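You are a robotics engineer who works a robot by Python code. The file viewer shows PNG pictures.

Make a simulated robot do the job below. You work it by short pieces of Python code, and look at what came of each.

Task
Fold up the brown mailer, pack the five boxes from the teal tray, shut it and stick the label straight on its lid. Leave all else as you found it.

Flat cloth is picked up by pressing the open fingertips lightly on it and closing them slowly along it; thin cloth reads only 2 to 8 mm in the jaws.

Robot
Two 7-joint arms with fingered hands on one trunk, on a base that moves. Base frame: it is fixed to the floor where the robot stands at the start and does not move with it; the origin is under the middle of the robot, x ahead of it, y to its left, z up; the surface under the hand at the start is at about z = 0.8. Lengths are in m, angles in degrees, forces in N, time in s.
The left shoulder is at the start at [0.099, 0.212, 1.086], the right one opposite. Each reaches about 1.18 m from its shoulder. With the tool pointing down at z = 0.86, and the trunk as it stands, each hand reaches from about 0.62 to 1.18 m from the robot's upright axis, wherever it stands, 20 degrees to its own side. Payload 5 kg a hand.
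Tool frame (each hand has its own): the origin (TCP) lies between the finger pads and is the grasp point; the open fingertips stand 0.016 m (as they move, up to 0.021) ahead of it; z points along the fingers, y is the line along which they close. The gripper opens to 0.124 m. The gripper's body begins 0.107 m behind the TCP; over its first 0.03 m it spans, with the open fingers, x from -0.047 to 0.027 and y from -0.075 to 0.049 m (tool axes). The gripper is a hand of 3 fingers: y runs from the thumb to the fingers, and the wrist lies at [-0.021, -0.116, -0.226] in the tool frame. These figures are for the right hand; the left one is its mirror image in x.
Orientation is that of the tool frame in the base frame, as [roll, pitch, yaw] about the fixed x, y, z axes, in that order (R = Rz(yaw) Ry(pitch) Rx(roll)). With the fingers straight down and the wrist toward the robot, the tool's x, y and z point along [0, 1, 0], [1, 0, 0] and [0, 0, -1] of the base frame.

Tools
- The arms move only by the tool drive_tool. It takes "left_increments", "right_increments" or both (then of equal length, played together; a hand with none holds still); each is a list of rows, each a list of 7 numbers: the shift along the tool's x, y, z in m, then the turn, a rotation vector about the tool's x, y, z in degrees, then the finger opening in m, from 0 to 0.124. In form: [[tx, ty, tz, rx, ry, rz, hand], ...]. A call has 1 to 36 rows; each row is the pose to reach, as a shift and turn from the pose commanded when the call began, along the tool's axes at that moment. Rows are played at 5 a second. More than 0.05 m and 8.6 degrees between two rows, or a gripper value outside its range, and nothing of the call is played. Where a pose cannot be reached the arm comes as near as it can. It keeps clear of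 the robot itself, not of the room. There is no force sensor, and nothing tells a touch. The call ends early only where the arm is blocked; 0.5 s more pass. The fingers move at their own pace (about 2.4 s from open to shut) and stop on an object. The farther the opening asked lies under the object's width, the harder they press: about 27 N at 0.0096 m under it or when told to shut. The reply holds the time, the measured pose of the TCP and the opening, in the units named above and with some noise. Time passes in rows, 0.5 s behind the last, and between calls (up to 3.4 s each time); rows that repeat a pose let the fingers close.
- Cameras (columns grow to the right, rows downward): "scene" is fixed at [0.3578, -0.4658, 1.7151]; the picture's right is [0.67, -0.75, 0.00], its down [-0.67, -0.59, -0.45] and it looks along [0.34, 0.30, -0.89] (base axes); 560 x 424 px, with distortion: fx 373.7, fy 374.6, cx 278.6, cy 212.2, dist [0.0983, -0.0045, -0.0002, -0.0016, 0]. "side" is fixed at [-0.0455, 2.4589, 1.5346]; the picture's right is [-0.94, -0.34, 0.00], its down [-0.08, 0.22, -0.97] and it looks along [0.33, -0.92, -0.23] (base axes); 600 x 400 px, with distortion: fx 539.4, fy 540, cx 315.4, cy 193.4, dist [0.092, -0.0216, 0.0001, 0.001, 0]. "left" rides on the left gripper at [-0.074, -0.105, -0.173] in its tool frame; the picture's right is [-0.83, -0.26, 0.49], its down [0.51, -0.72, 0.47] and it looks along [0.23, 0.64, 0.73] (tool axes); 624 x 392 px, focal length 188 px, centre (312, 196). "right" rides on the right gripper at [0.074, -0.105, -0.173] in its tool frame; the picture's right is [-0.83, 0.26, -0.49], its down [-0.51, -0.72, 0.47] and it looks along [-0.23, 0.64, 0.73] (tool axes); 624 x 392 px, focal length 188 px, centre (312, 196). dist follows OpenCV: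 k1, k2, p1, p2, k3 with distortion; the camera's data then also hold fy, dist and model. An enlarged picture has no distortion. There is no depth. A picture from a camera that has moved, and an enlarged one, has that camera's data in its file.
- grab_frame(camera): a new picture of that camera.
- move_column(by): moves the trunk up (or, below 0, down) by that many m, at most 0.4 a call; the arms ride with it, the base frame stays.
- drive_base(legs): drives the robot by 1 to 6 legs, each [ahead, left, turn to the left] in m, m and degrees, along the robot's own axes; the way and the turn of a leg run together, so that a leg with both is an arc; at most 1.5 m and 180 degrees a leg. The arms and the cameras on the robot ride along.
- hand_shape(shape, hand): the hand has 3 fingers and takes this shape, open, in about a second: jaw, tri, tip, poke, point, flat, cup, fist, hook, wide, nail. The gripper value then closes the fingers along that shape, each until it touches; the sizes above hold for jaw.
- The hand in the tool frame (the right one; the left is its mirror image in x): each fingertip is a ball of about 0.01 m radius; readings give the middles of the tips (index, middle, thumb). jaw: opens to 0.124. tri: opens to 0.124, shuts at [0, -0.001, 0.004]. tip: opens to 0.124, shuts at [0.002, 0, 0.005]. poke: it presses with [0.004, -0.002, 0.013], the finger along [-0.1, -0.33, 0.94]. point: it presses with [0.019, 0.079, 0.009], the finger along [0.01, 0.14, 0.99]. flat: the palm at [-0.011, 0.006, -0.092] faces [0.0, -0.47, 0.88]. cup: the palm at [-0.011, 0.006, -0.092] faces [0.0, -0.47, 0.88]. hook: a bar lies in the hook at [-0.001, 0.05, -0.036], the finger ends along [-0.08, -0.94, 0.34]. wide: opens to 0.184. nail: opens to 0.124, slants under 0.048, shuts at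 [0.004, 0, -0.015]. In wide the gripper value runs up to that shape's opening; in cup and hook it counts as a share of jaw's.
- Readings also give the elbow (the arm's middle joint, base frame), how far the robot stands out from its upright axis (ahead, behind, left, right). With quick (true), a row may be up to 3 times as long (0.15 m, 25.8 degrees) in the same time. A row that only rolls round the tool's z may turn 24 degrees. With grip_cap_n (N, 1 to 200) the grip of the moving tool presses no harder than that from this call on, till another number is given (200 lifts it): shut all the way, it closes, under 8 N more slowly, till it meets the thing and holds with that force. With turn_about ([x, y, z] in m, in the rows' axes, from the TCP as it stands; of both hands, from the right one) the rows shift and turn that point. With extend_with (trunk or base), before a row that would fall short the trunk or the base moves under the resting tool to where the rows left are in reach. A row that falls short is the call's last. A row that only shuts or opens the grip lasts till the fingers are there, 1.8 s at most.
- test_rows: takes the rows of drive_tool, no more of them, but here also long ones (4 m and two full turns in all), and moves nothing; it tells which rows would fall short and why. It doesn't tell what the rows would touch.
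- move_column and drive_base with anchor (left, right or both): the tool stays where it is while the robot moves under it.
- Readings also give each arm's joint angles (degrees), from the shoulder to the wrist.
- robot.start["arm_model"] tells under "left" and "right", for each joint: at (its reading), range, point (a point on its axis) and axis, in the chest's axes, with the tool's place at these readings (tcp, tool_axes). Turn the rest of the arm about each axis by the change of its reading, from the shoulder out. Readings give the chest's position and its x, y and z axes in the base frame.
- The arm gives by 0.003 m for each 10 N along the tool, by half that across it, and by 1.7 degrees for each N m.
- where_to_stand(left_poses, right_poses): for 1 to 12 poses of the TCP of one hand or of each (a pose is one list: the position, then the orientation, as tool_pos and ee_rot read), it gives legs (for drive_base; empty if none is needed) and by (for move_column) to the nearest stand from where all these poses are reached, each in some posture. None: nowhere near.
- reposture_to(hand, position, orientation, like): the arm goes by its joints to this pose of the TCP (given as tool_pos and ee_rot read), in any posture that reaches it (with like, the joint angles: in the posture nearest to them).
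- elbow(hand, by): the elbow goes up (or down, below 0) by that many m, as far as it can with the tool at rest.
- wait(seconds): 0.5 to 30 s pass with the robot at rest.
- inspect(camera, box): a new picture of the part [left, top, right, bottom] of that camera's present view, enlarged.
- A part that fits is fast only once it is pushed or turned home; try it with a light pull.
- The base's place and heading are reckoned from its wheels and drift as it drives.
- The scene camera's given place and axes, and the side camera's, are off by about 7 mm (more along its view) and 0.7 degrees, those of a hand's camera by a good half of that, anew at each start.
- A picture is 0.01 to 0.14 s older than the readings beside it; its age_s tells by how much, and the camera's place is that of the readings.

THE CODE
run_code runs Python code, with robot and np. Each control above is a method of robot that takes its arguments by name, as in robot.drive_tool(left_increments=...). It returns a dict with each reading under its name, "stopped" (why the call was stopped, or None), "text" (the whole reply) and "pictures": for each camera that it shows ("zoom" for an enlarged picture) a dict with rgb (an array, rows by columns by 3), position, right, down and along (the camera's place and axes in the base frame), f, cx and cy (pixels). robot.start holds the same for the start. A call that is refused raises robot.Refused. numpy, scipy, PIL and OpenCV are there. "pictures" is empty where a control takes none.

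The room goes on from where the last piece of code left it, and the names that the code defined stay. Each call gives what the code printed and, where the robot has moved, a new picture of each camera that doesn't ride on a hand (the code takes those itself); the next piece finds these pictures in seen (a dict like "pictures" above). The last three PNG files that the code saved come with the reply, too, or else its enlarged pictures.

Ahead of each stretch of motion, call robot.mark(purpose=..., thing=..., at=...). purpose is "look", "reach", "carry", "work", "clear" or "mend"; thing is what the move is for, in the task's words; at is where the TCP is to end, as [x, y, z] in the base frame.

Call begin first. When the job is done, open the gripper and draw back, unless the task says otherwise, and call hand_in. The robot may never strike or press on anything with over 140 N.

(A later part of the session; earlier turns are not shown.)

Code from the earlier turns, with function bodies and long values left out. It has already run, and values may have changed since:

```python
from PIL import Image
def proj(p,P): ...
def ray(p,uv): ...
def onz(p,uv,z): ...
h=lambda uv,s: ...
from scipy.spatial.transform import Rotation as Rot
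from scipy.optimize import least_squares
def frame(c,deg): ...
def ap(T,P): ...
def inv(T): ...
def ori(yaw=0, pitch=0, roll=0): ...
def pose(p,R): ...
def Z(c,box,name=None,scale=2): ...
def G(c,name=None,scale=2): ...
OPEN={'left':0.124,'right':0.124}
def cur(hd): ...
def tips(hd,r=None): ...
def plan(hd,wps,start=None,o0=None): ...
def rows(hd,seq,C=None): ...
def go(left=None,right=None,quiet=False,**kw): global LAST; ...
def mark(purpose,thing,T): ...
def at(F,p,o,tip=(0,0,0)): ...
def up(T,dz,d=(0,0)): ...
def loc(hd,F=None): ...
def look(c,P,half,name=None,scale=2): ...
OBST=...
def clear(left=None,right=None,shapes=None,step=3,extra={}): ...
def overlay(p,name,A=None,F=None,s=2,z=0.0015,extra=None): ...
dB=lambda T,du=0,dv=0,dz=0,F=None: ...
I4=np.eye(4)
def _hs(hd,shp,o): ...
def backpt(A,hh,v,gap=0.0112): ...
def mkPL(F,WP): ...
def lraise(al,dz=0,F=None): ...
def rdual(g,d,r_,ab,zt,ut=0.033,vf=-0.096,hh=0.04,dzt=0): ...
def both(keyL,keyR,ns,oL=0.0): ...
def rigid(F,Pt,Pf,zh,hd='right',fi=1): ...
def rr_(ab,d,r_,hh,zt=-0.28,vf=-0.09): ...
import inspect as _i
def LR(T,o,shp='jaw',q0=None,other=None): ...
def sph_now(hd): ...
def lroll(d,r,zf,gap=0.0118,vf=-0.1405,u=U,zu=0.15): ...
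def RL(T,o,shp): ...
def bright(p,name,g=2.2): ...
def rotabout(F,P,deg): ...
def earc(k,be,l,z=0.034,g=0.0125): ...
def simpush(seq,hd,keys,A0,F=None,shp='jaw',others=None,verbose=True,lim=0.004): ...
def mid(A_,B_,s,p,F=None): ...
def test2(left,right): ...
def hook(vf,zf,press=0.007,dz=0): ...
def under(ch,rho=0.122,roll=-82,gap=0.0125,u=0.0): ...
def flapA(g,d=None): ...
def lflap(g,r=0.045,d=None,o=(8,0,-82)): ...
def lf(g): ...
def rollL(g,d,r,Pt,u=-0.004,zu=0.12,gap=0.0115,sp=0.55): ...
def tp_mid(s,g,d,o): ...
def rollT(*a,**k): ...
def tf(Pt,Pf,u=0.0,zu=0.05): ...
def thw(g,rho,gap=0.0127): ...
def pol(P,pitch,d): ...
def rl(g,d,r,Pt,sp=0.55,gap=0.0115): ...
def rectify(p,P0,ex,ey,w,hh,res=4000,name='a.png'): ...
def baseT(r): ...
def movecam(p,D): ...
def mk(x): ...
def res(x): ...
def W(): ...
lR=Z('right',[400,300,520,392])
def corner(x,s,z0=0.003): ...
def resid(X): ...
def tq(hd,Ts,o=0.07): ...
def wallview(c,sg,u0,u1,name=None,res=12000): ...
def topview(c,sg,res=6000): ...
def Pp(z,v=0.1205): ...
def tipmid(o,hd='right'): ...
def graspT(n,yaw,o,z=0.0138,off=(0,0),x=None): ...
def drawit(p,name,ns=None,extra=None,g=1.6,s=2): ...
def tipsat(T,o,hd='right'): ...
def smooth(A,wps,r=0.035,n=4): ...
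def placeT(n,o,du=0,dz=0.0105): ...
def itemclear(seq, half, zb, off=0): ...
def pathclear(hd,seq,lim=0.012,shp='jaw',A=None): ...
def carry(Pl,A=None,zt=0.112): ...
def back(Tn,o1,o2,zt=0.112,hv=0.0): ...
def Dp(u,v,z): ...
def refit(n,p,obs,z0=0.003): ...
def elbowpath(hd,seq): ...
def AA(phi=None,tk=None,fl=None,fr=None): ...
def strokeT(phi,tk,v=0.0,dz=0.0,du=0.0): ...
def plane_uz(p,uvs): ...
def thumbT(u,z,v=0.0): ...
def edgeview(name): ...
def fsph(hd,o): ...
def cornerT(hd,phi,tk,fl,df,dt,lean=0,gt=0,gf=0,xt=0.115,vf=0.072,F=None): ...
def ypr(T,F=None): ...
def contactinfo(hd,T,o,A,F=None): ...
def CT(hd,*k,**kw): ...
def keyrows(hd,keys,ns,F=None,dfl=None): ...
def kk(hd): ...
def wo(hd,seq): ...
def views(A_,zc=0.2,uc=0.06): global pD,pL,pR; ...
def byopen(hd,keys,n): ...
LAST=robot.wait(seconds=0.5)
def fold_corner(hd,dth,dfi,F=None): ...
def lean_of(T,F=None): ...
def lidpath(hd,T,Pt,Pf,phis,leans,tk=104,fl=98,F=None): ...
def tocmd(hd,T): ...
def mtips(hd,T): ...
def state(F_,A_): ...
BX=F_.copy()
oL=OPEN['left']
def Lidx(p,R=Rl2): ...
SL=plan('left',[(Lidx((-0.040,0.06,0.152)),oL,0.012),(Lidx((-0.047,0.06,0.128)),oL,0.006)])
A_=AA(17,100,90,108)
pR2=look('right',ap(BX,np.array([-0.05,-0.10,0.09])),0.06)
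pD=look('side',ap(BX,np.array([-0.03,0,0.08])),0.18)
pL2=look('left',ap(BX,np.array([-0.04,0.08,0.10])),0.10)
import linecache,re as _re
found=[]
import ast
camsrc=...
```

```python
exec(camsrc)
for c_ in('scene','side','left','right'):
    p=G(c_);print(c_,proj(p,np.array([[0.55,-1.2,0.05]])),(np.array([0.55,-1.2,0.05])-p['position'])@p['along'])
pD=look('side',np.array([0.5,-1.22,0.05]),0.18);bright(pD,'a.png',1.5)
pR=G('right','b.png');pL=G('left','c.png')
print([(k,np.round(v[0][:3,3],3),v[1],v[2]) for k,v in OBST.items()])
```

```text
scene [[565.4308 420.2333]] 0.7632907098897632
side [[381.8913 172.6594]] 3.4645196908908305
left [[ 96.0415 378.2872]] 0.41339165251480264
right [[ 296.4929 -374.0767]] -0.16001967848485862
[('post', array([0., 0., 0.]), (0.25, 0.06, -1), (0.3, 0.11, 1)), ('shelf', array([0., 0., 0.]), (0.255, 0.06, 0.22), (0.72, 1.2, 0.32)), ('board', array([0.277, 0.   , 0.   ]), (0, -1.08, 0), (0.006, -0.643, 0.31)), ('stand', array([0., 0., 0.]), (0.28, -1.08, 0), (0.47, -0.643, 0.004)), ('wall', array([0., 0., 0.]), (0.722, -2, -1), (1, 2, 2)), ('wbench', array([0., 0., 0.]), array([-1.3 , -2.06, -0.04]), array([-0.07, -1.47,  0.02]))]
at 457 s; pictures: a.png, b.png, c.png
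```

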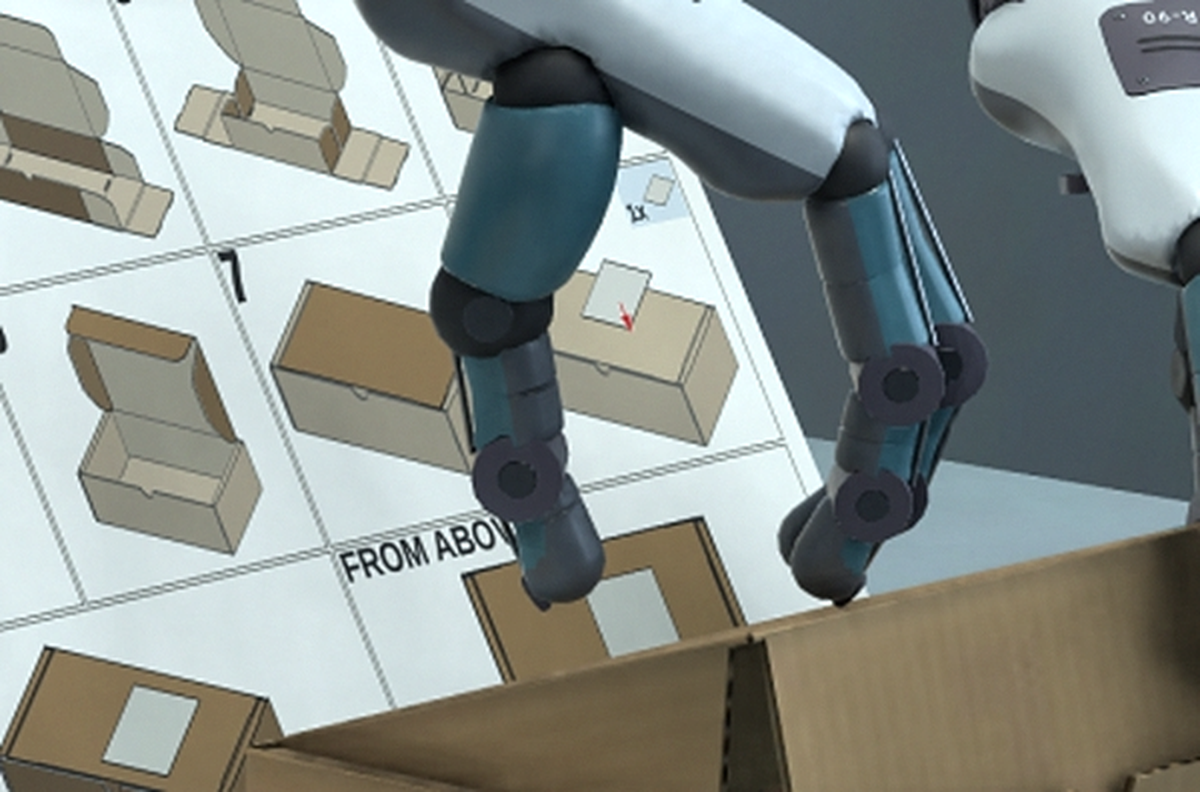

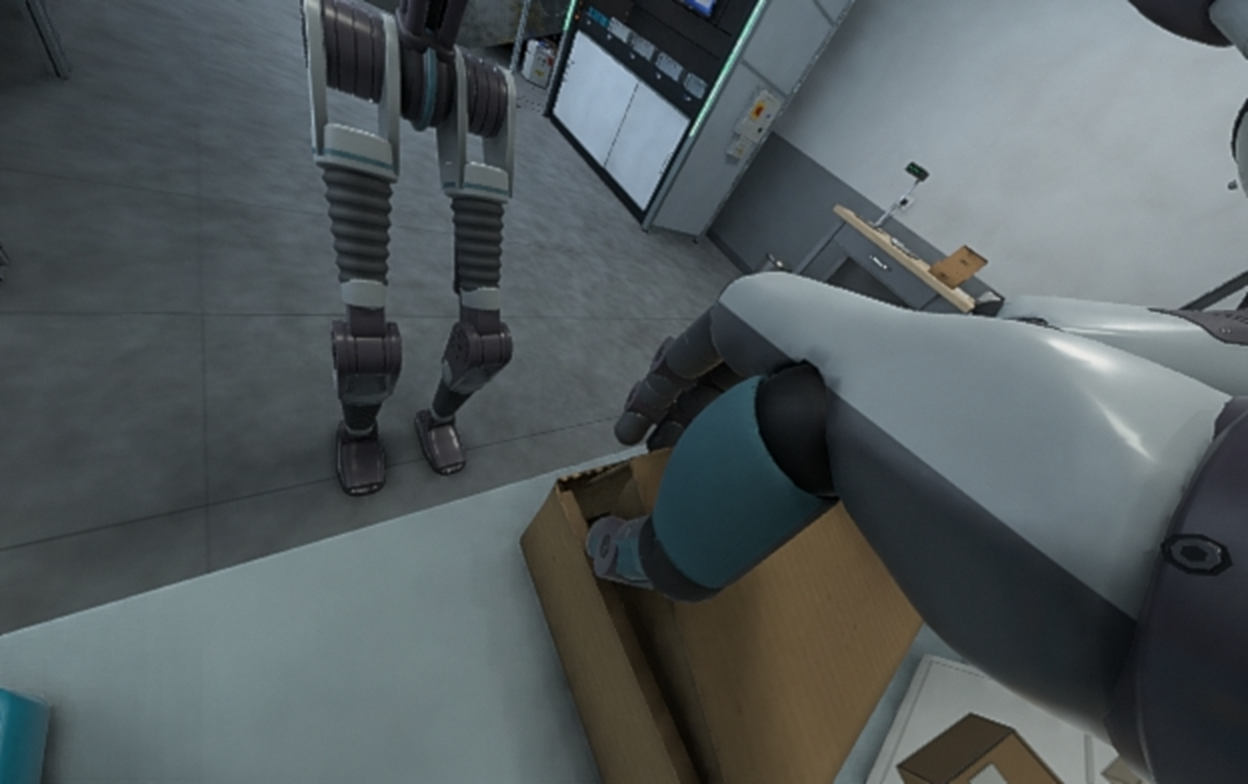

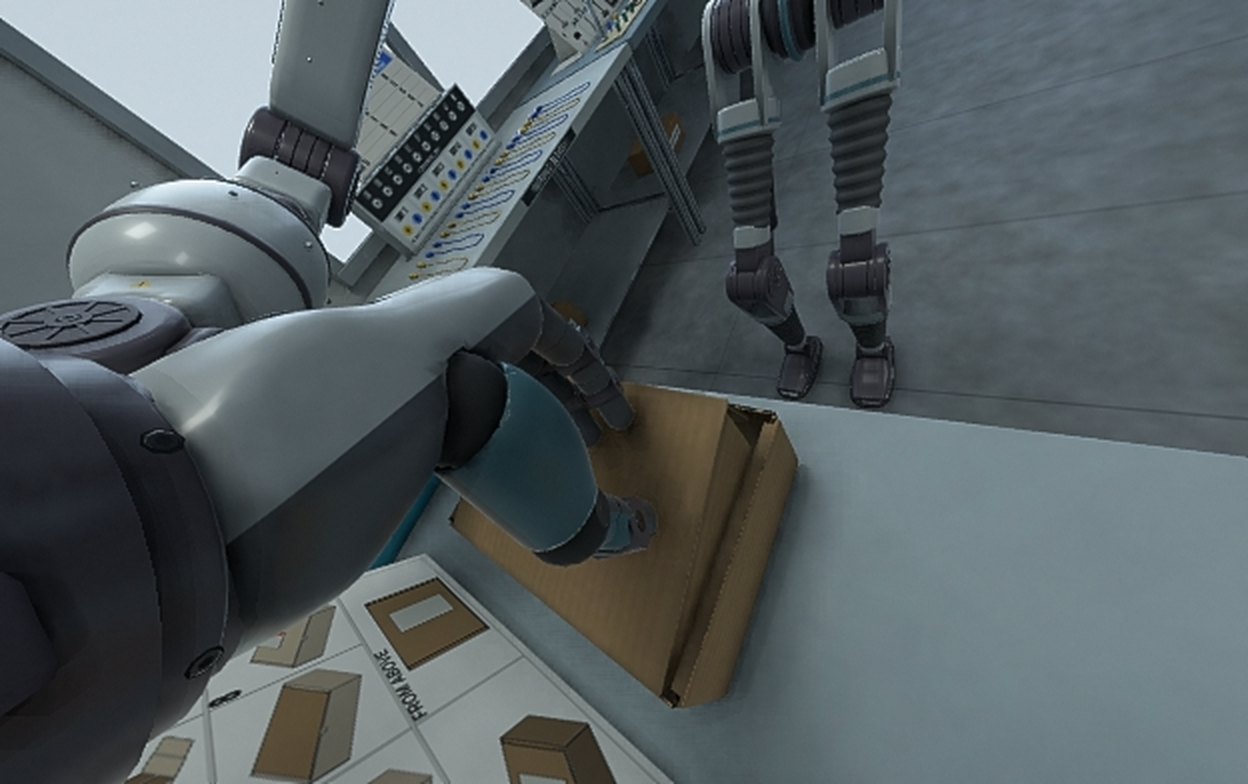

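```python
b1,b2=onz(lR,h([(303,223),(272,745)],2),0.0);print('bottom corners',b1,b2,np.linalg.norm(b1-b2))
def onvert(p,uv,P):
    d=ray(p,h([uv],2))[0];c=p['position'];t=((P-c)[:2]@d[:2])/(d[:2]@d[:2]);return c+t*d
t1=onvert(lR,(567,230),b1);print('top',t1)
for z in(t1[2],t1[2]+0.003):
    Lc=onz(lR,h([(477,231),(481,610),(810,526)],2),z);print(z,Lc,np.linalg.norm(Lc[0]-Lc[1]),np.linalg.norm(Lc[0]-Lc[2]))
    print(' block back',onz(lR,h([(860,495)],2),z),'bar',onz(lR,h([(537,244),(553,750)],2),z))
```

```text
bottom corners [ 0.5618 -1.2122  0.    ] [ 0.528  -1.3254  0.    ] 0.1181651309787397
top [ 0.5617 -1.2121  0.0727]
0.0727406494492952 [[ 0.5246 -1.222   0.0727]
 [ 0.5026 -1.2953  0.0727]
 [ 0.6375 -1.2544  0.0727]] 0.07650653991462433 0.11740495542283297
 block back [[ 0.6647 -1.2428  0.0727]] bar [[ 0.5479 -1.2187  0.0727]
 [ 0.5188 -1.3139  0.0727]]
0.0757406494492952 [[ 0.5198 -1.2232  0.0757]
 [ 0.498  -1.2957  0.0757]
 [ 0.6314 -1.2553  0.0757]] 0.07569009209134037 0.11615205573079736
 block back [[ 0.6584 -1.2438  0.0757]] bar [[ 0.5428 -1.2199  0.0757]
 [ 0.514  -1.3141  0.0757]]
at 457 s; pictures: none, as the robot has not moved
```

```python
LH=-16.3;LE=np.array([0.511,-1.259,0.075]);LB=frame(LE,LH) if False else pose(LE,Rot.from_euler('z',LH,degrees=True).as_matrix())
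OBST['tray']=(np.eye(4),(0.026,-1.376,0),(0.326,-1.126,0.027))
OBST['disp']=(LB,(0.033,-0.059,-0.075),(0.145,0.059,-0.002))
def Rlab(al,roll=0): return ori(180,-(90-al),roll)
print(Rlab(0).round(2),Rlab(20).round(2))
CR=cur('right');oR=OPEN['right']
Tpre=at(LB,(-0.075,0,0.045),Rlab(22));Tg=at(LB,(0.008,0,0.0),Rlab(8));Tpl=at(BX,(-0.045,-0.02,0.125),Rlab(25))
wp=[(dB(CR,-0.008,-0.014,0.010),oR,0.010),(dB(CR,-0.012,-0.045,0.05),oR,0.03),(at(I4,(0.17,-1.13,0.16),ori(155,-30,0)),0.04,0.045,8),(Tpre,0.035,0.045,8)]
SR=plan('right',smooth(CR,wp,0.05));print(len(SR))
S2=plan('right',[(Tg,0.03,0.03)],start=Tpre,o0=0.035);S3=plan('right',[(at(LB,(-0.2,0,0.09),Rlab(20)),0,0.045),(Tpl,0,0.045)],start=Tg,o0=0)
print(robot.test_rows(right_increments=rows('right',SR+S2+S3[::2]))['text'])
clear(None,SR+S2,step=1);clear(None,SR+S2+S3,step=2)
print(pathclear('right',SR[1:],A=AA(18,94,90,90)))
```

```text
[[-0. -0.  1.]
 [-1.  0. -0.]
 [ 0. -1. -0.]] [[-0.   -0.34  0.94]
 [-1.    0.   -0.  ]
 [ 0.   -0.94 -0.34]]
17
every row is in reach
right fingertips at the last pose, as now bent (base frame): [[0.438, -0.395, 0.898], [0.448, -0.374, 0.894], [0.463, -0.4, 0.956]]
clear: {('right', 'board'): (0.066, 21), ('right', 'tray'): (0.06, 15), ('right', 'disp'): (0.014, 21), ('right', 'table(hand)'): (0.016, 21), 'LR': (0.067, 0)} ik err 0.0 {'left': [102, 38, -91, 88, -59, 82, 87], 'right': [97, 35, -98, 55, -134, 39, 64]}
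clear: {('right', 'board'): (0.071, 20), ('right', 'tray'): (0.058, 24), ('right', 'disp'): (0.025, 20), ('right', 'table(hand)'): (0.023, 20), 'LR': (0.022, 37)} ik err 0.0 {'left': [102, 38, -91, 88, -59, 82, 87], 'right': [105, 27, -105, 124, -134, 85, 106]}
{'lid': (6, (0, -43, -27), 0), 'tuck': (5, (-16, 33, 5), 0), 'efR': (7, (0, -33, 3), 0), 'sideR': (3, (0, -33, 3), 0), 'spineR': (3, (0, -33, 3), 0), 'innerR': (5, (0, -33, 3), 0), 'dustR': (-2, (0, -33, 3), 0)}
at 457 s; pictures: scene, side
```

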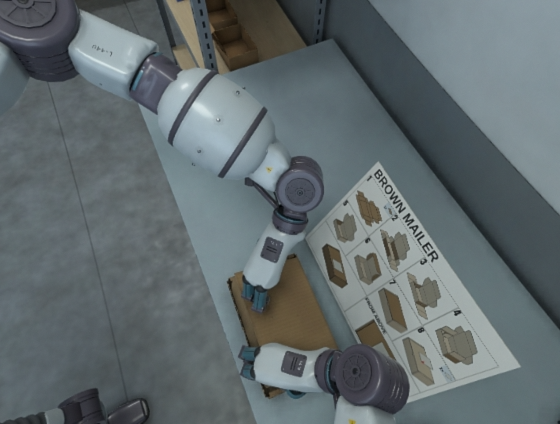

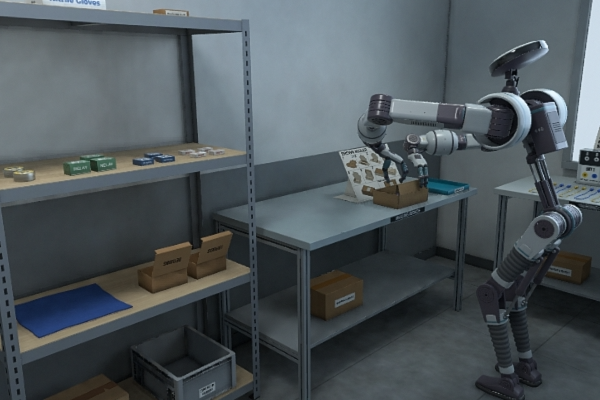

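```python
wp=[(dB(CR,-0.002,-0.003,0.009),oR,0.009),(dB(CR,-0.009,-0.022,0.02),oR,0.015),(dB(CR,-0.012,-0.06,0.05),oR,0.03),(at(I4,(0.17,-1.14,0.16),ori(155,-30,0)),0.04,0.045,8),(Tpre,0.035,0.045,8)]
SR=plan('right',smooth(CR,wp,0.05));print(len(SR),pathclear('right',SR[3:],A=AA(18,94,90,90)))
CL=cur('left')
SL=[(CL,oL)]*4+plan('left',[(Lidx((-0.052,0.058,0.108),ori(-135,1,0)),oL,0.006),(Lidx((-0.054,0.058,0.0885),ori(-135,0,0)),oL,0.005)]);print(len(SL))
clear(SL,SR,step=1)
if test2(SL,SR):
    mark('work','lid of the brown mailer',SL[-1][0])
    go(SL,SR)
    print(loc('left').round(4).tolist())
    A_=AA(0,90,90,90)
    pD=look('side',ap(BX,np.array([-0.01,0,0.06])),0.18);overlay(pD,'c.png',A_)
    pL2=look('left',ap(BX,np.array([-0.02,0.08,0.075])),0.13);overlay(pL2,'a.png',A_)
    lR1=look('right',ap(LB,np.array([0.04,0,-0.01])),0.13,'b.png')
```

```text
17 {}
13
clear: {('left', 'table(hand)'): (0.078, 12), ('right', 'tray'): (0.06, 15), ('right', 'table(hand)'): (0.073, 16), 'LR': (0.064, 0)} ik err 0.0 {'left': [99, 38, -91, 89, -63, 80, 88], 'right': [101, 43, -93, 72, -121, 58, 57]}
every row is in reach
["left joints allow a turn about the tool's z of: [270.0, -60.0]", "right joints allow a turn about the tool's z of: [210.0, -120.0]"]
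left pos [ 0.1125 -0.7468  0.0925] err mm [ 2.   2.6 -0.2] rot err [-0.6  0.2  0.4] w 0.0462 jaw q [120, 34, -122, 90, -41, 65, 76] elb [-0.05 -0.39  0.52]
   tips [[0.083, -0.7627, 0.0881], [0.0994, -0.7802, 0.0886], [0.1358, -0.725, 0.0893]]
right pos [ 0.4413 -1.2342  0.1199] err mm [ 2.2  3.7 -0.1] rot err [0.2 0.  0.4] w 0.0378 jaw q [93, 43, -78, 73, -127, 63, 52] elb [-0.11 -1.35  0.37]
   tips [[0.4341, -1.2404, 0.093], [0.4408, -1.2181, 0.0927], [0.454, -1.2376, 0.1455]]
t 461.8 stopped None
[[-0.0499, 0.0582, 0.0881], [-0.0327, 0.0415, 0.0886], [0.001, 0.0984, 0.0893]]
at 462 s; pictures: scene, side, c.png, a.png, b.png
```

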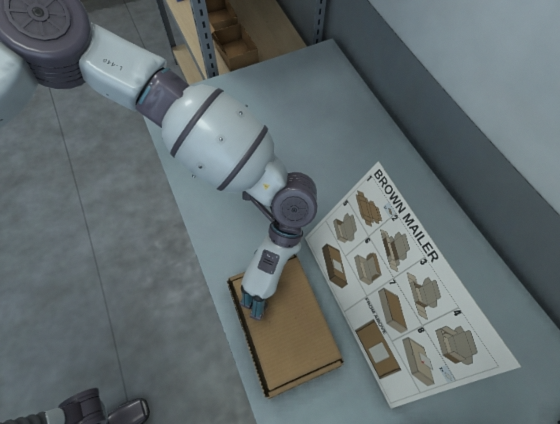

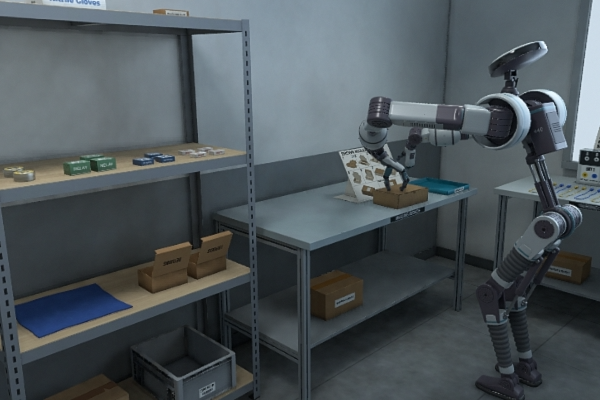

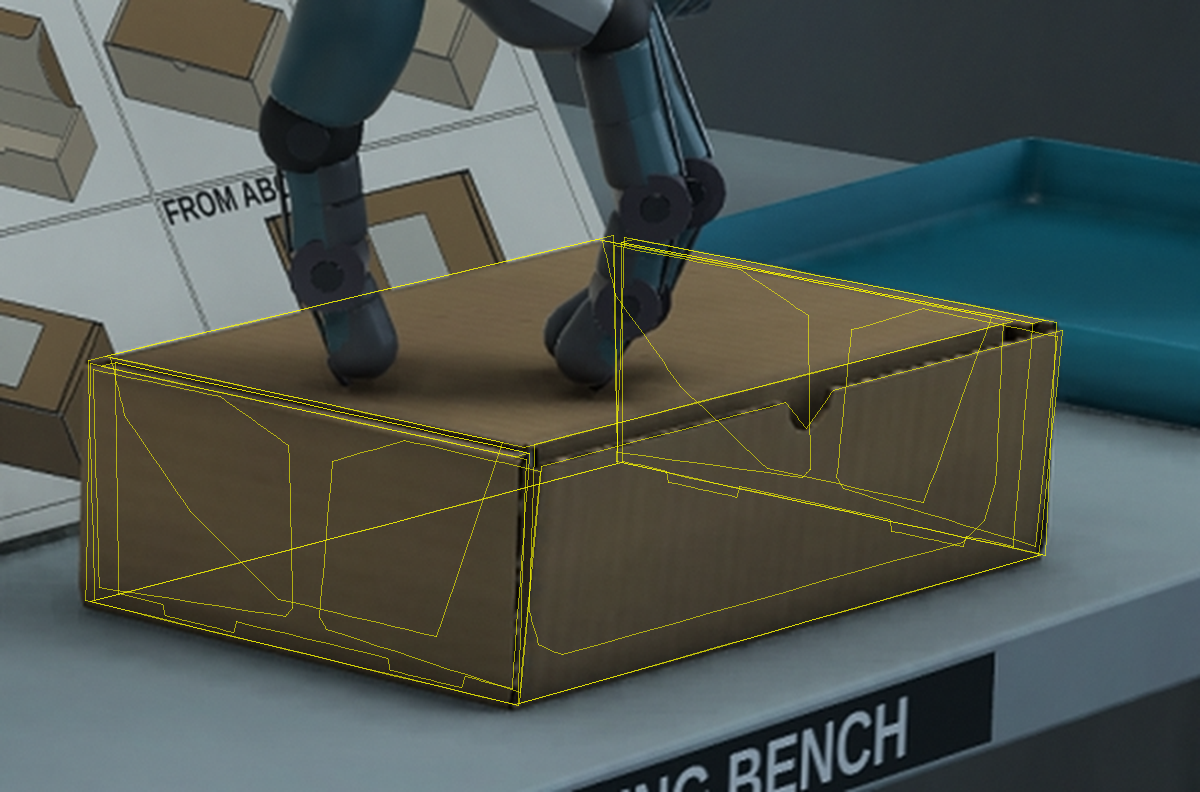

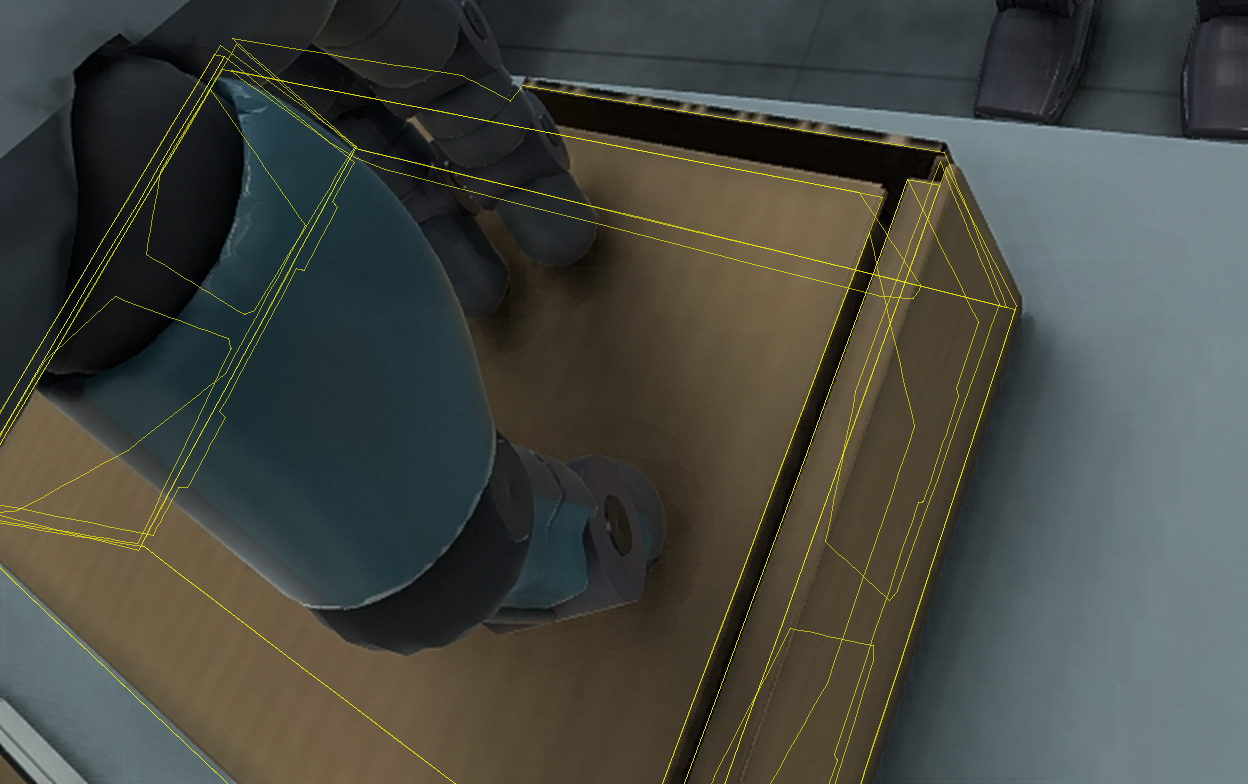

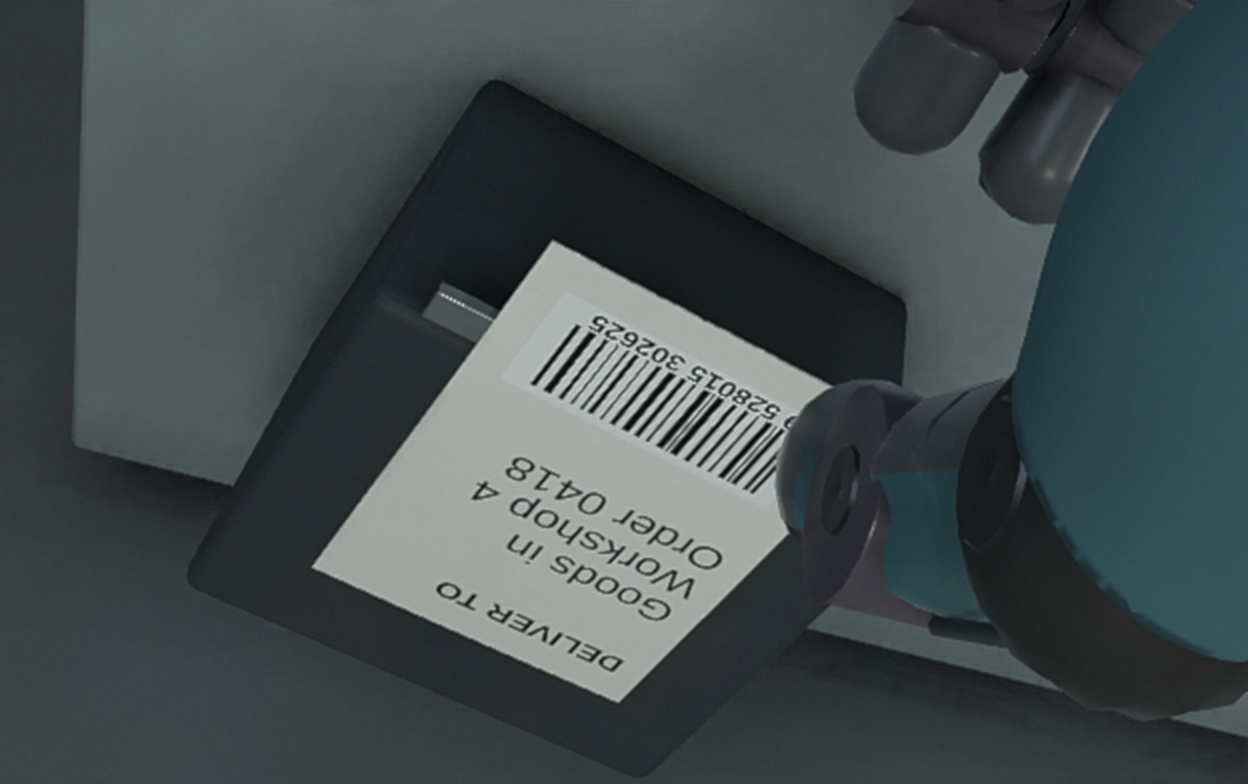

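```python
def fitlabel(obs,x0,fix=()):
    """obs: ((a,b) in 0..1 along / -0.5..0.5 across, pic, pixel); x=(u,v,z,heading,pitch,roll,L,Wd)"""
    x0=np.array(x0,float)
    def mk(x): return pose(x[:3],Rot.from_euler('xyz',[x[5],x[4],x[3]]).as_matrix())
    def res(x):
        F=mk(x);r=[]
        for (a,b),p,uv in obs:
            P=ap(F,np.array([a*x[6],b*x[7],0]));d=ray(p,h([uv],2))[0];v=P-p['position'];r+=list((v-d*(v@d))*1000)
        return np.r_[r,[(x[i]-x0[i])*1e5 for i in fix]]
    s=least_squares(res,x0);x=s.x
    print('edge',x[:3].round(4),'head,pitch,roll',np.degrees(x[3:6]).round(1),'size',x[6:].round(4),'res',np.linalg.norm(s.fun[:3*len(obs)].reshape(-1,3),axis=1).round(1))
    return mk(x),x
obsL=[((0,0.5),lR,(477,231)),((0,-0.5),lR,(481,610)),((1,0.5),lR,(810,526)),((0,-0.5),lR1,(553,240)),((1,-0.5),lR1,(313,568)),((1,0.5),lR1,(620,702))]
x0=[*LE,np.radians(LH),0,0,0.116,0.076]
F1,x1=fitlabel(obsL,x0,(4,5));F2,x2=fitlabel(obsL,x0)
print('block corner bottom',onz(lR1,h([(495,78),(905,300)],2),0),'table corner',onz(lR1,h([(73,445)],2),0))
bb=onz(lR1,h([(495,78)],2),0)[0];print(onvert(lR1,(380,290),bb))
print('bar',ap(inv(F1),onz(lR1,h([(443,283),(421,318)],2),x1[2])), 'barcode',ap(inv(F1),onz(lR1,h([(566,292),(501,380)],2),x1[2])))
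print(LAST['right_fingertips'])
```

```text
edge [ 0.5274 -1.2554  0.0634] head,pitch,roll [-15.8  -0.    0. ] size [0.1228 0.0793] res [1.5 0.5 1.1 1.7 0.4 2.1]
edge [ 0.529  -1.2555  0.0623] head,pitch,roll [-16.1  -1.    0.6] size [0.1197 0.0791] res [0.9 0.8 1.4 1.5 0.6 1.9]
block corner bottom [[ 0.5313 -1.3206  0.    ]
 [ 0.5646 -1.2074  0.    ]] table corner [[ 0.7027 -1.4163  0.    ]]
[ 0.5311 -1.3214  0.0719]
bar [[ 0.0215 -0.0521  0.    ]
 [ 0.0331 -0.0519  0.    ]] barcode [[ 0.0087 -0.0307  0.    ]
 [ 0.0393 -0.0307  0.    ]]
[[0.008, 0.0269, 0.0053], [-0.0153, 0.0271, 0.0057], [-0.0004, -0.0287, 0.0026]]
at 462 s; pictures: none, as the robot has not moved
```

```python
lRs=dict(lR);lRs['position']=lR['position']+np.array([0.003,0.0048,0])
obsL=[((0,0.5),lRs,(477,231)),((0,-0.5),lRs,(481,610)),((1,0.5),lRs,(810,526)),((0,-0.5),lR1,(553,240)),((1,-0.5),lR1,(313,568)),((1,0.5),lR1,(620,702))]
F1,x1=fitlabel(obsL,x0,(4,5));F2,x2=fitlabel(obsL,x0)
print(lR1['position'])
for z in(0.066,0.07,0.074): 
    Lc=onz(lR1,h([(553,240),(313,568),(620,702)],2),z);print(z,Lc.round(4).tolist(),np.linalg.norm(Lc[0]-Lc[1]).round(4),np.linalg.norm(Lc[2]-Lc[1]).round(4), 'block top corners',onz(lR1,h([(378,288),(186,578),(640,780)],2),z).round(4).tolist())
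pz=look('right',ap(F1,np.array([0.025,-0.04,-0.005])),0.05);bright(pz,'a.png',2.5)
```

```text
edge [ 0.5157 -1.2541  0.0735] head,pitch,roll [-16.2  -0.   -0. ] size [0.1184 0.0773] res [0.5 0.7 0.6 0.2 0.5 0.5]
edge [ 0.5164 -1.254   0.0729] head,pitch,roll [-16.6  -0.9  -0.4] size [0.1157 0.0774] res [0.3 0.6 0.6 0.4 0.2 0.5]
[ 0.3096 -1.2737  0.2743]
0.066 [[0.5123, -1.2921, 0.066], [0.6305, -1.3267, 0.066], [0.6533, -1.2489, 0.066]] 0.1231 0.0811 block top corners [[0.5372, -1.3233, 0.066], [0.6456, -1.3551, 0.066], [0.6838, -1.2372, 0.066]]
0.07 [[0.5084, -1.2918, 0.07], [0.6243, -1.3257, 0.07], [0.6467, -1.2494, 0.07]] 0.1207 0.0795 block top corners [[0.5328, -1.3223, 0.07], [0.6392, -1.3535, 0.07], [0.6767, -1.2379, 0.07]]
0.074 [[0.5045, -1.2914, 0.074], [0.6182, -1.3247, 0.074], [0.6401, -1.2498, 0.074]] 0.1184 0.078 block top corners [[0.5284, -1.3214, 0.074], [0.6327, -1.3519, 0.074], [0.6695, -1.2386, 0.074]]
at 462 s; pictures: a.png
```

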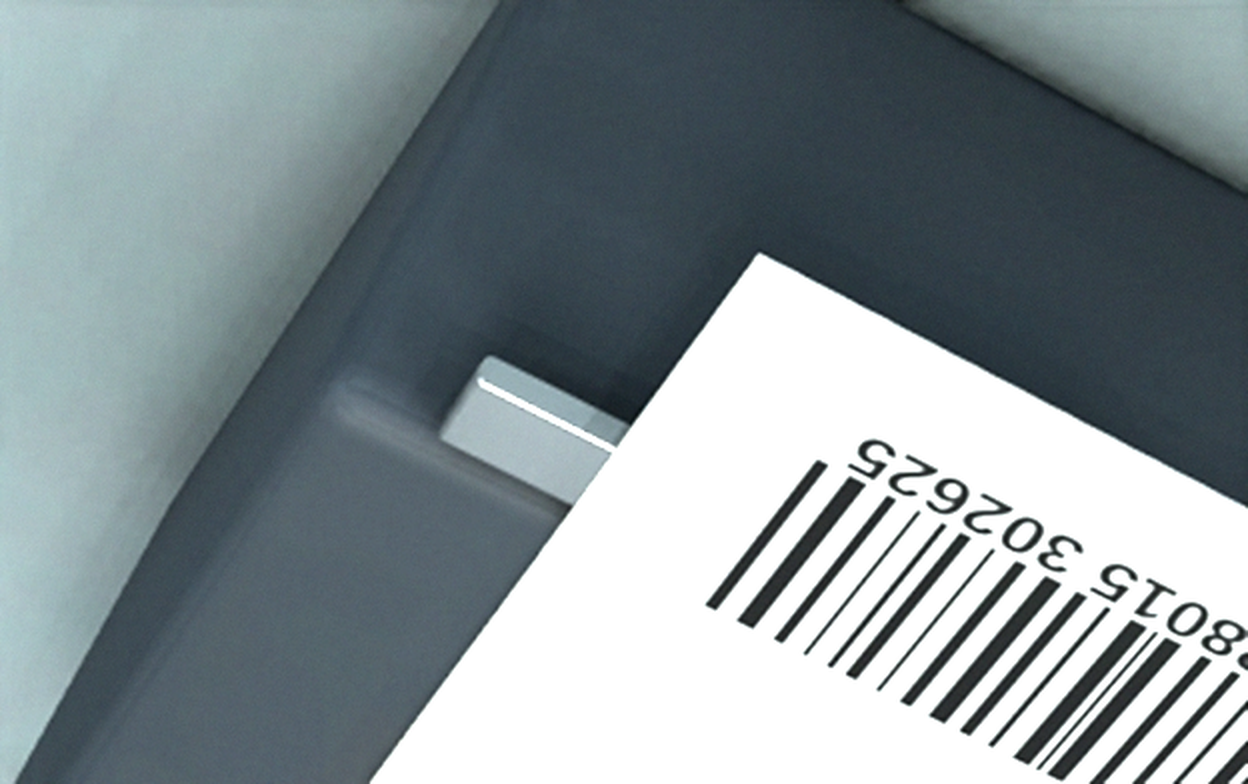

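```python
LB=F1.copy();OBST['disp']=(LB,(0.032,-0.059,-0.074),(0.143,0.059,-0.002))
def Rcmd(T): return up(T,0.0,(-0.002,-0.0035))
tipc=np.array([0,-0.0005,0.0045])
Tn=Rcmd(at(LB,(-0.014,0,0.001),Rlab(5),tipc))
SR=plan('right',smooth(cur('right'),[(Rcmd(at(LB,(-0.04,0,0.008),Rlab(9),tipc)),0.028,0.02,4),(Tn,0.024,0.01,3)],0.02));print(len(SR))
CL=cur('left')
SL=plan('left',[(up(CL,-0.005),oL,0.0025)]);SL+=[SL[-1]]+plan('left',[(dB(CL,0.0,0.0,0.012),oL,0.01),(dB(CL,0.02,0.01,0.04),oL,0.02)],start=SL[-1][0]);print(len(SL))
clear(SL,SR,step=1)
if test2(SL,SR):
    mark('work','lid of the brown mailer',SL[2][0])
    go(SL[:4],SR[:4]) if False else None
    mark('reach','label',Tn)
    go(SL,SR)
    print(loc('left').round(4).tolist(),loc('right',LB).round(4).tolist())
    pD=look('side',ap(BX,np.array([-0.01,0,0.06])),0.18);overlay(pD,'c.png',A_)
    pL2=look('left',ap(BX,np.array([-0.02,0.08,0.075])),0.13);overlay(pL2,'a.png',A_)
    lR2=look('right',ap(LB,np.array([0.03,0,-0.0])),0.11,'b.png')
```

```text
7
10
clear: {('left', 'table(hand)'): (0.073, 3), ('right', 'board'): (0.071, 9), ('right', 'tray'): (0.049, 3), ('right', 'disp'): (0.039, 6), ('right', 'table(hand)'): (0.014, 6)} ik err 0.0001 {'left': [103, 38, -91, 88, -60, 83, 88], 'right': [97, 38, -98, 63, -144, 41, 74]}
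every row is in reach
["left joints allow a turn about the tool's z of: [260.0, -70.0]", "right joints allow a turn about the tool's z of: [50.0, -120.0]"]
left pos [ 0.132  -0.7377  0.1329] err mm [1.1 2.7 0.2] rot err [-0.6  0.2  0.4] w 0.0467 jaw q [122, 34, -121, 88, -40, 69, 76] elb [-0.06 -0.39  0.54]
   tips [[0.1026, -0.7536, 0.1285], [0.119, -0.7711, 0.129], [0.1554, -0.7158, 0.1297]]
right pos [ 0.4971 -1.2458  0.0762] err mm [1.3 6.7 1.8] rot err [ 0.1 -0.   0.6] w 0.0227 jaw q [88, 38, -80, 64, -149, 45, 64] elb [-0.11 -1.32  0.32]
   tips [[0.4979, -1.2542, 0.0547], [0.5041, -1.2308, 0.0533], [0.5033, -1.2478, 0.0989]]
t 465.0 stopped None
[[-0.0308, 0.0683, 0.1285], [-0.0136, 0.0515, 0.129], [0.0202, 0.1085, 0.1297]] [[-0.0171, -0.005, -0.0187], [-0.0176, 0.0192, -0.0202], [-0.0136, 0.0027, 0.0254]]
at 465 s; pictures: scene, side, c.png, a.png, b.png
```

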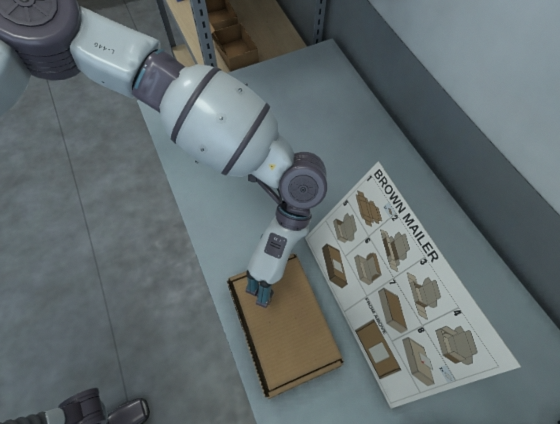

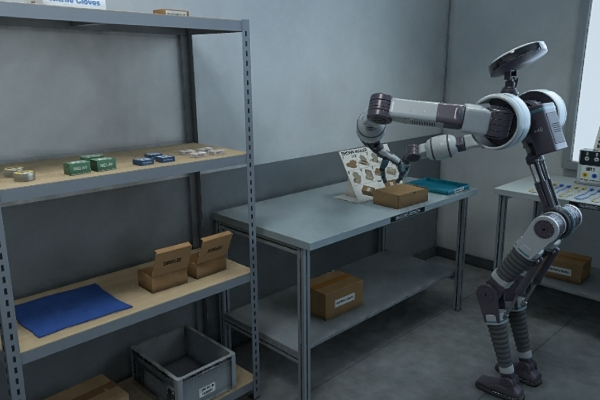

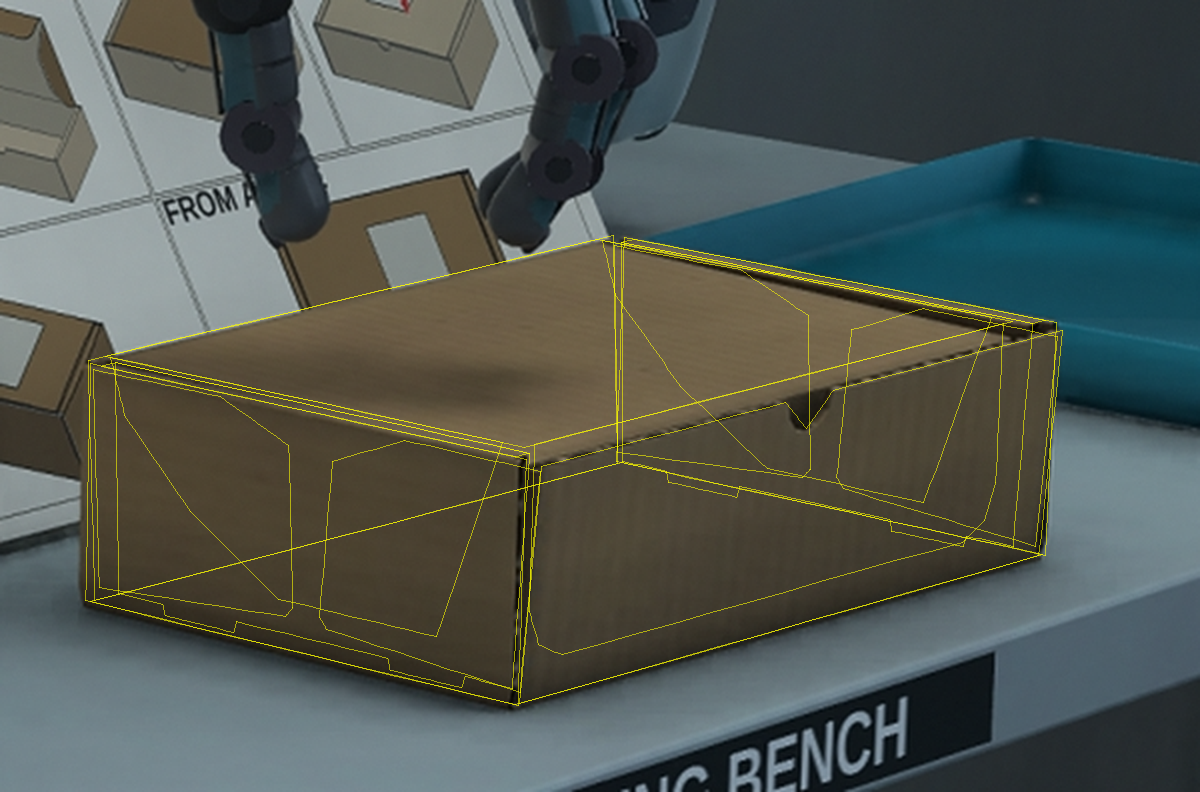

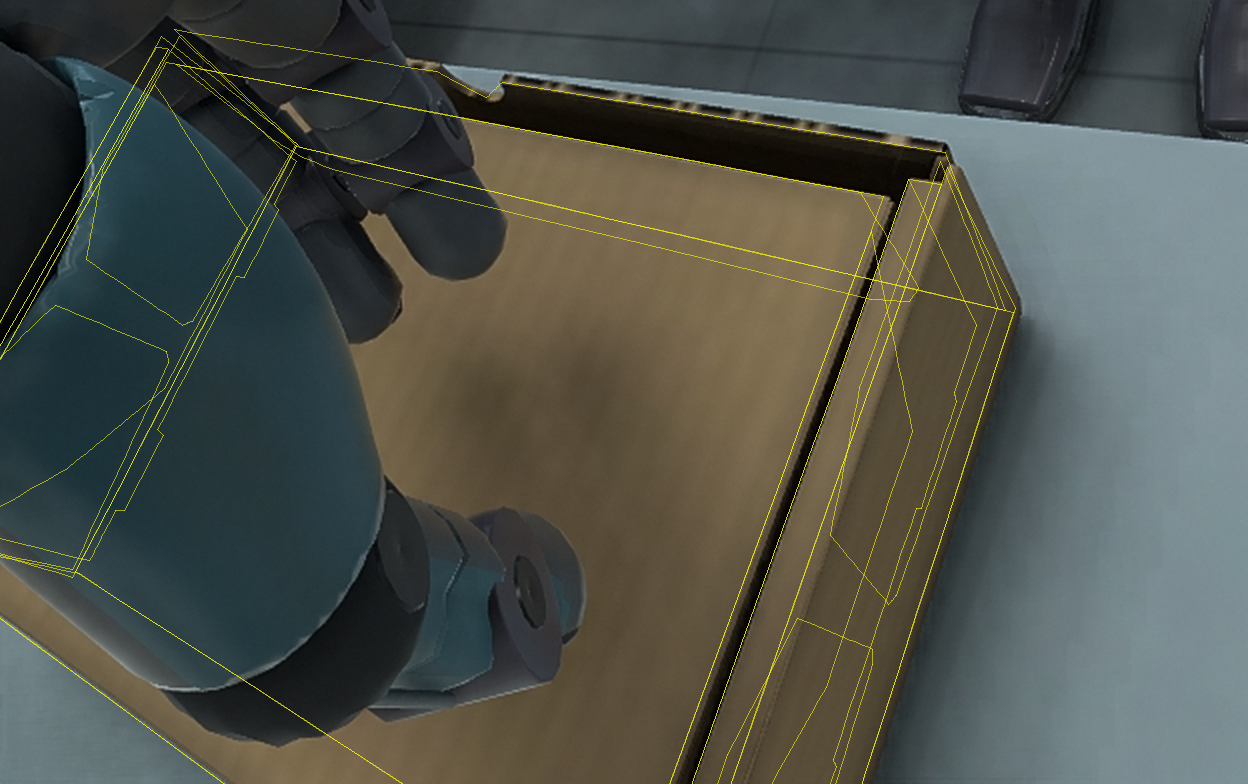

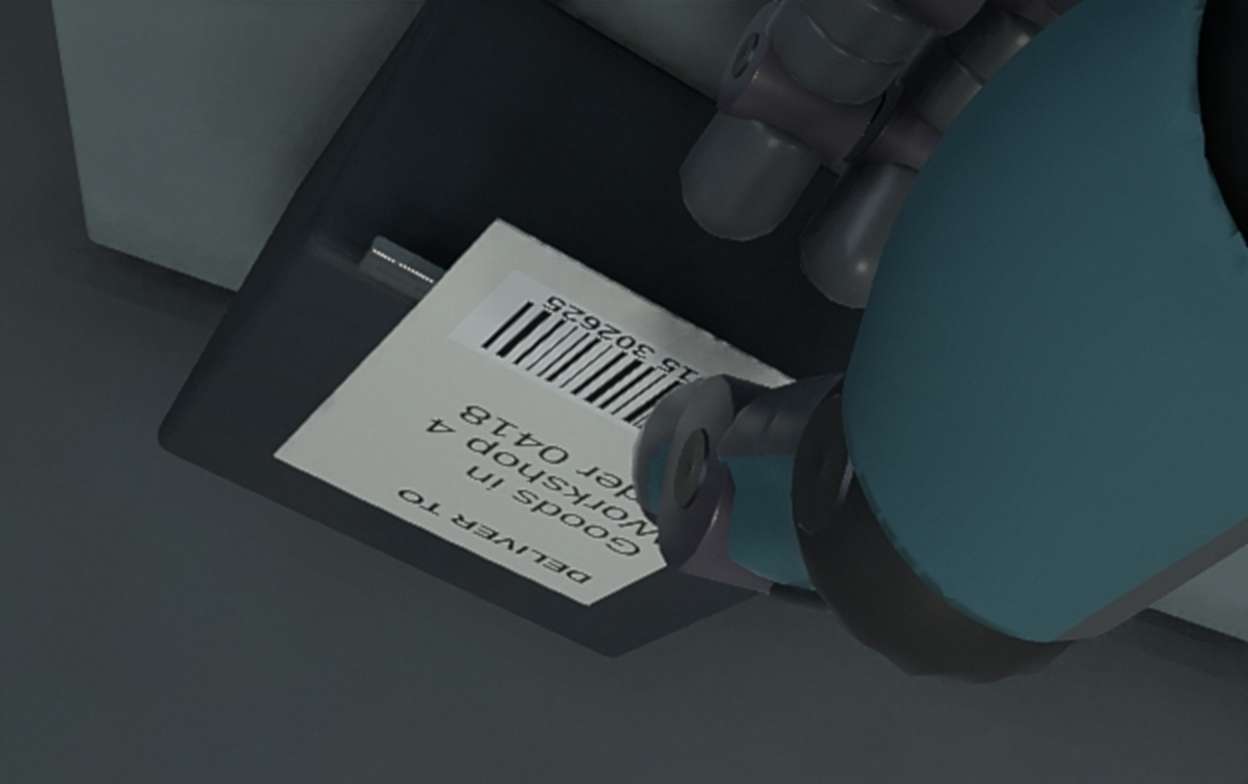

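```python
obs2=[((0,-0.5),lR2,(498,219)),((1,-0.5),lR2,(275,455)),((1,0.5),lR2,(590,605))]
F2,x2=fitlabel(obsL[3:]+obs2,x1,(4,5));F3,x3=fitlabel(obsL+obs2,x1,(4,5));F4,x4=fitlabel(obsL+obs2,x1)
for F in(F2,F3): print(loc('right',F).round(4).tolist())
print(proj(lR2,tips('right'))*2)
```

```text
edge [ 0.5142 -1.254   0.0752] head,pitch,roll [-16.4  -0.   -0. ] size [0.1178 0.0779] res [0.1 0.2 0.1 0.2 0.2 0.2]
edge [ 0.5134 -1.2544  0.0752] head,pitch,roll [-16.1  -0.   -0. ] size [0.1178 0.077 ] res [0.7 0.8 0.8 0.5 0.3 0.4 0.2 0.6 0.6]
edge [ 0.5154 -1.2543  0.0737] head,pitch,roll [-16.6  -1.1  -0.4] size [0.1149 0.0773] res [0.2 0.8 0.8 0.2 0.3 0.5 0.4 0.4 0.5]
[[-0.0156, -0.0047, -0.0205], [-0.0162, 0.0195, -0.0219], [-0.0122, 0.003, 0.0237]]
[[-0.015, -0.0041, -0.0205], [-0.0155, 0.0201, -0.0219], [-0.0115, 0.0036, 0.0237]]
[[763.5945 178.0886]
 [886.7079 239.339 ]
 [732.9246 454.8496]]
at 465 s; pictures: none, as the robot has not moved
```

```python
LB=F2.copy()
def dL(T,a,b,z): return pose(T[:3,3]+LB[:3,:3]@np.array([a,b,z]),T[:3,:3])
Tg=dL(cur('right'),0.025,-0.004,-0.0005)
SR=plan('right',[(Tg,0.018,0.009)]);SR+=[(Tg,0.0)]*2
mark('reach','label',Tg);go(None,SR)
print(loc('right',LB).round(4).tolist(),LAST['right_fingertips'])
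lR3=look('right',ap(LB,np.array([0.03,0,-0.0])),0.11,'b.png')
LP4=lambda F,L=0.1178,w=0.0779:ap(F,np.array([[0,-w/2,0],[L,-w/2,0],[L,w/2,0],[0,w/2,0]]))
print(proj(lR3,LP4(LB))*2)
```

```text
["right joints allow a turn about the tool's z of: [50.0, -120.0]"]
left pos [ 0.1319 -0.7377  0.1327] err mm [1.  2.7 0. ] rot err [-0.6  0.2  0.4] w 0.0467 jaw q [122, 34, -121, 88, -40, 69, 76] elb [-0.06 -0.39  0.54]
   tips [[0.1025, -0.7536, 0.1283], [0.1189, -0.7711, 0.1288], [0.1553, -0.7159, 0.1295]]
right pos [ 0.5224 -1.2593  0.0766] err mm [3.7 4.1 2.7] rot err [ 0.1 -0.1  0.5] w 0.0 jaw q [89, 35, -80, 56, -146, 42, 60] elb [-0.09 -1.3   0.33]
   tips [[0.524, -1.2671, 0.0693], [0.5298, -1.2463, 0.0697], [0.5265, -1.2605, 0.0844]]
t 467.7 stopped None
[[0.0131, -0.0097, -0.0059], [0.0128, 0.0119, -0.0055], [0.0136, -0.0028, 0.0091]] [[0.0071, 0.0069, 0.0043], [-0.0145, 0.0066, 0.0042], [0.0001, -0.0081, 0.0036]]
[[513.3112 207.8909]
 [267.31   455.8605]
 [569.061  601.4542]
 [909.1689 431.9242]]
at 468 s; pictures: scene, side, b.png
```

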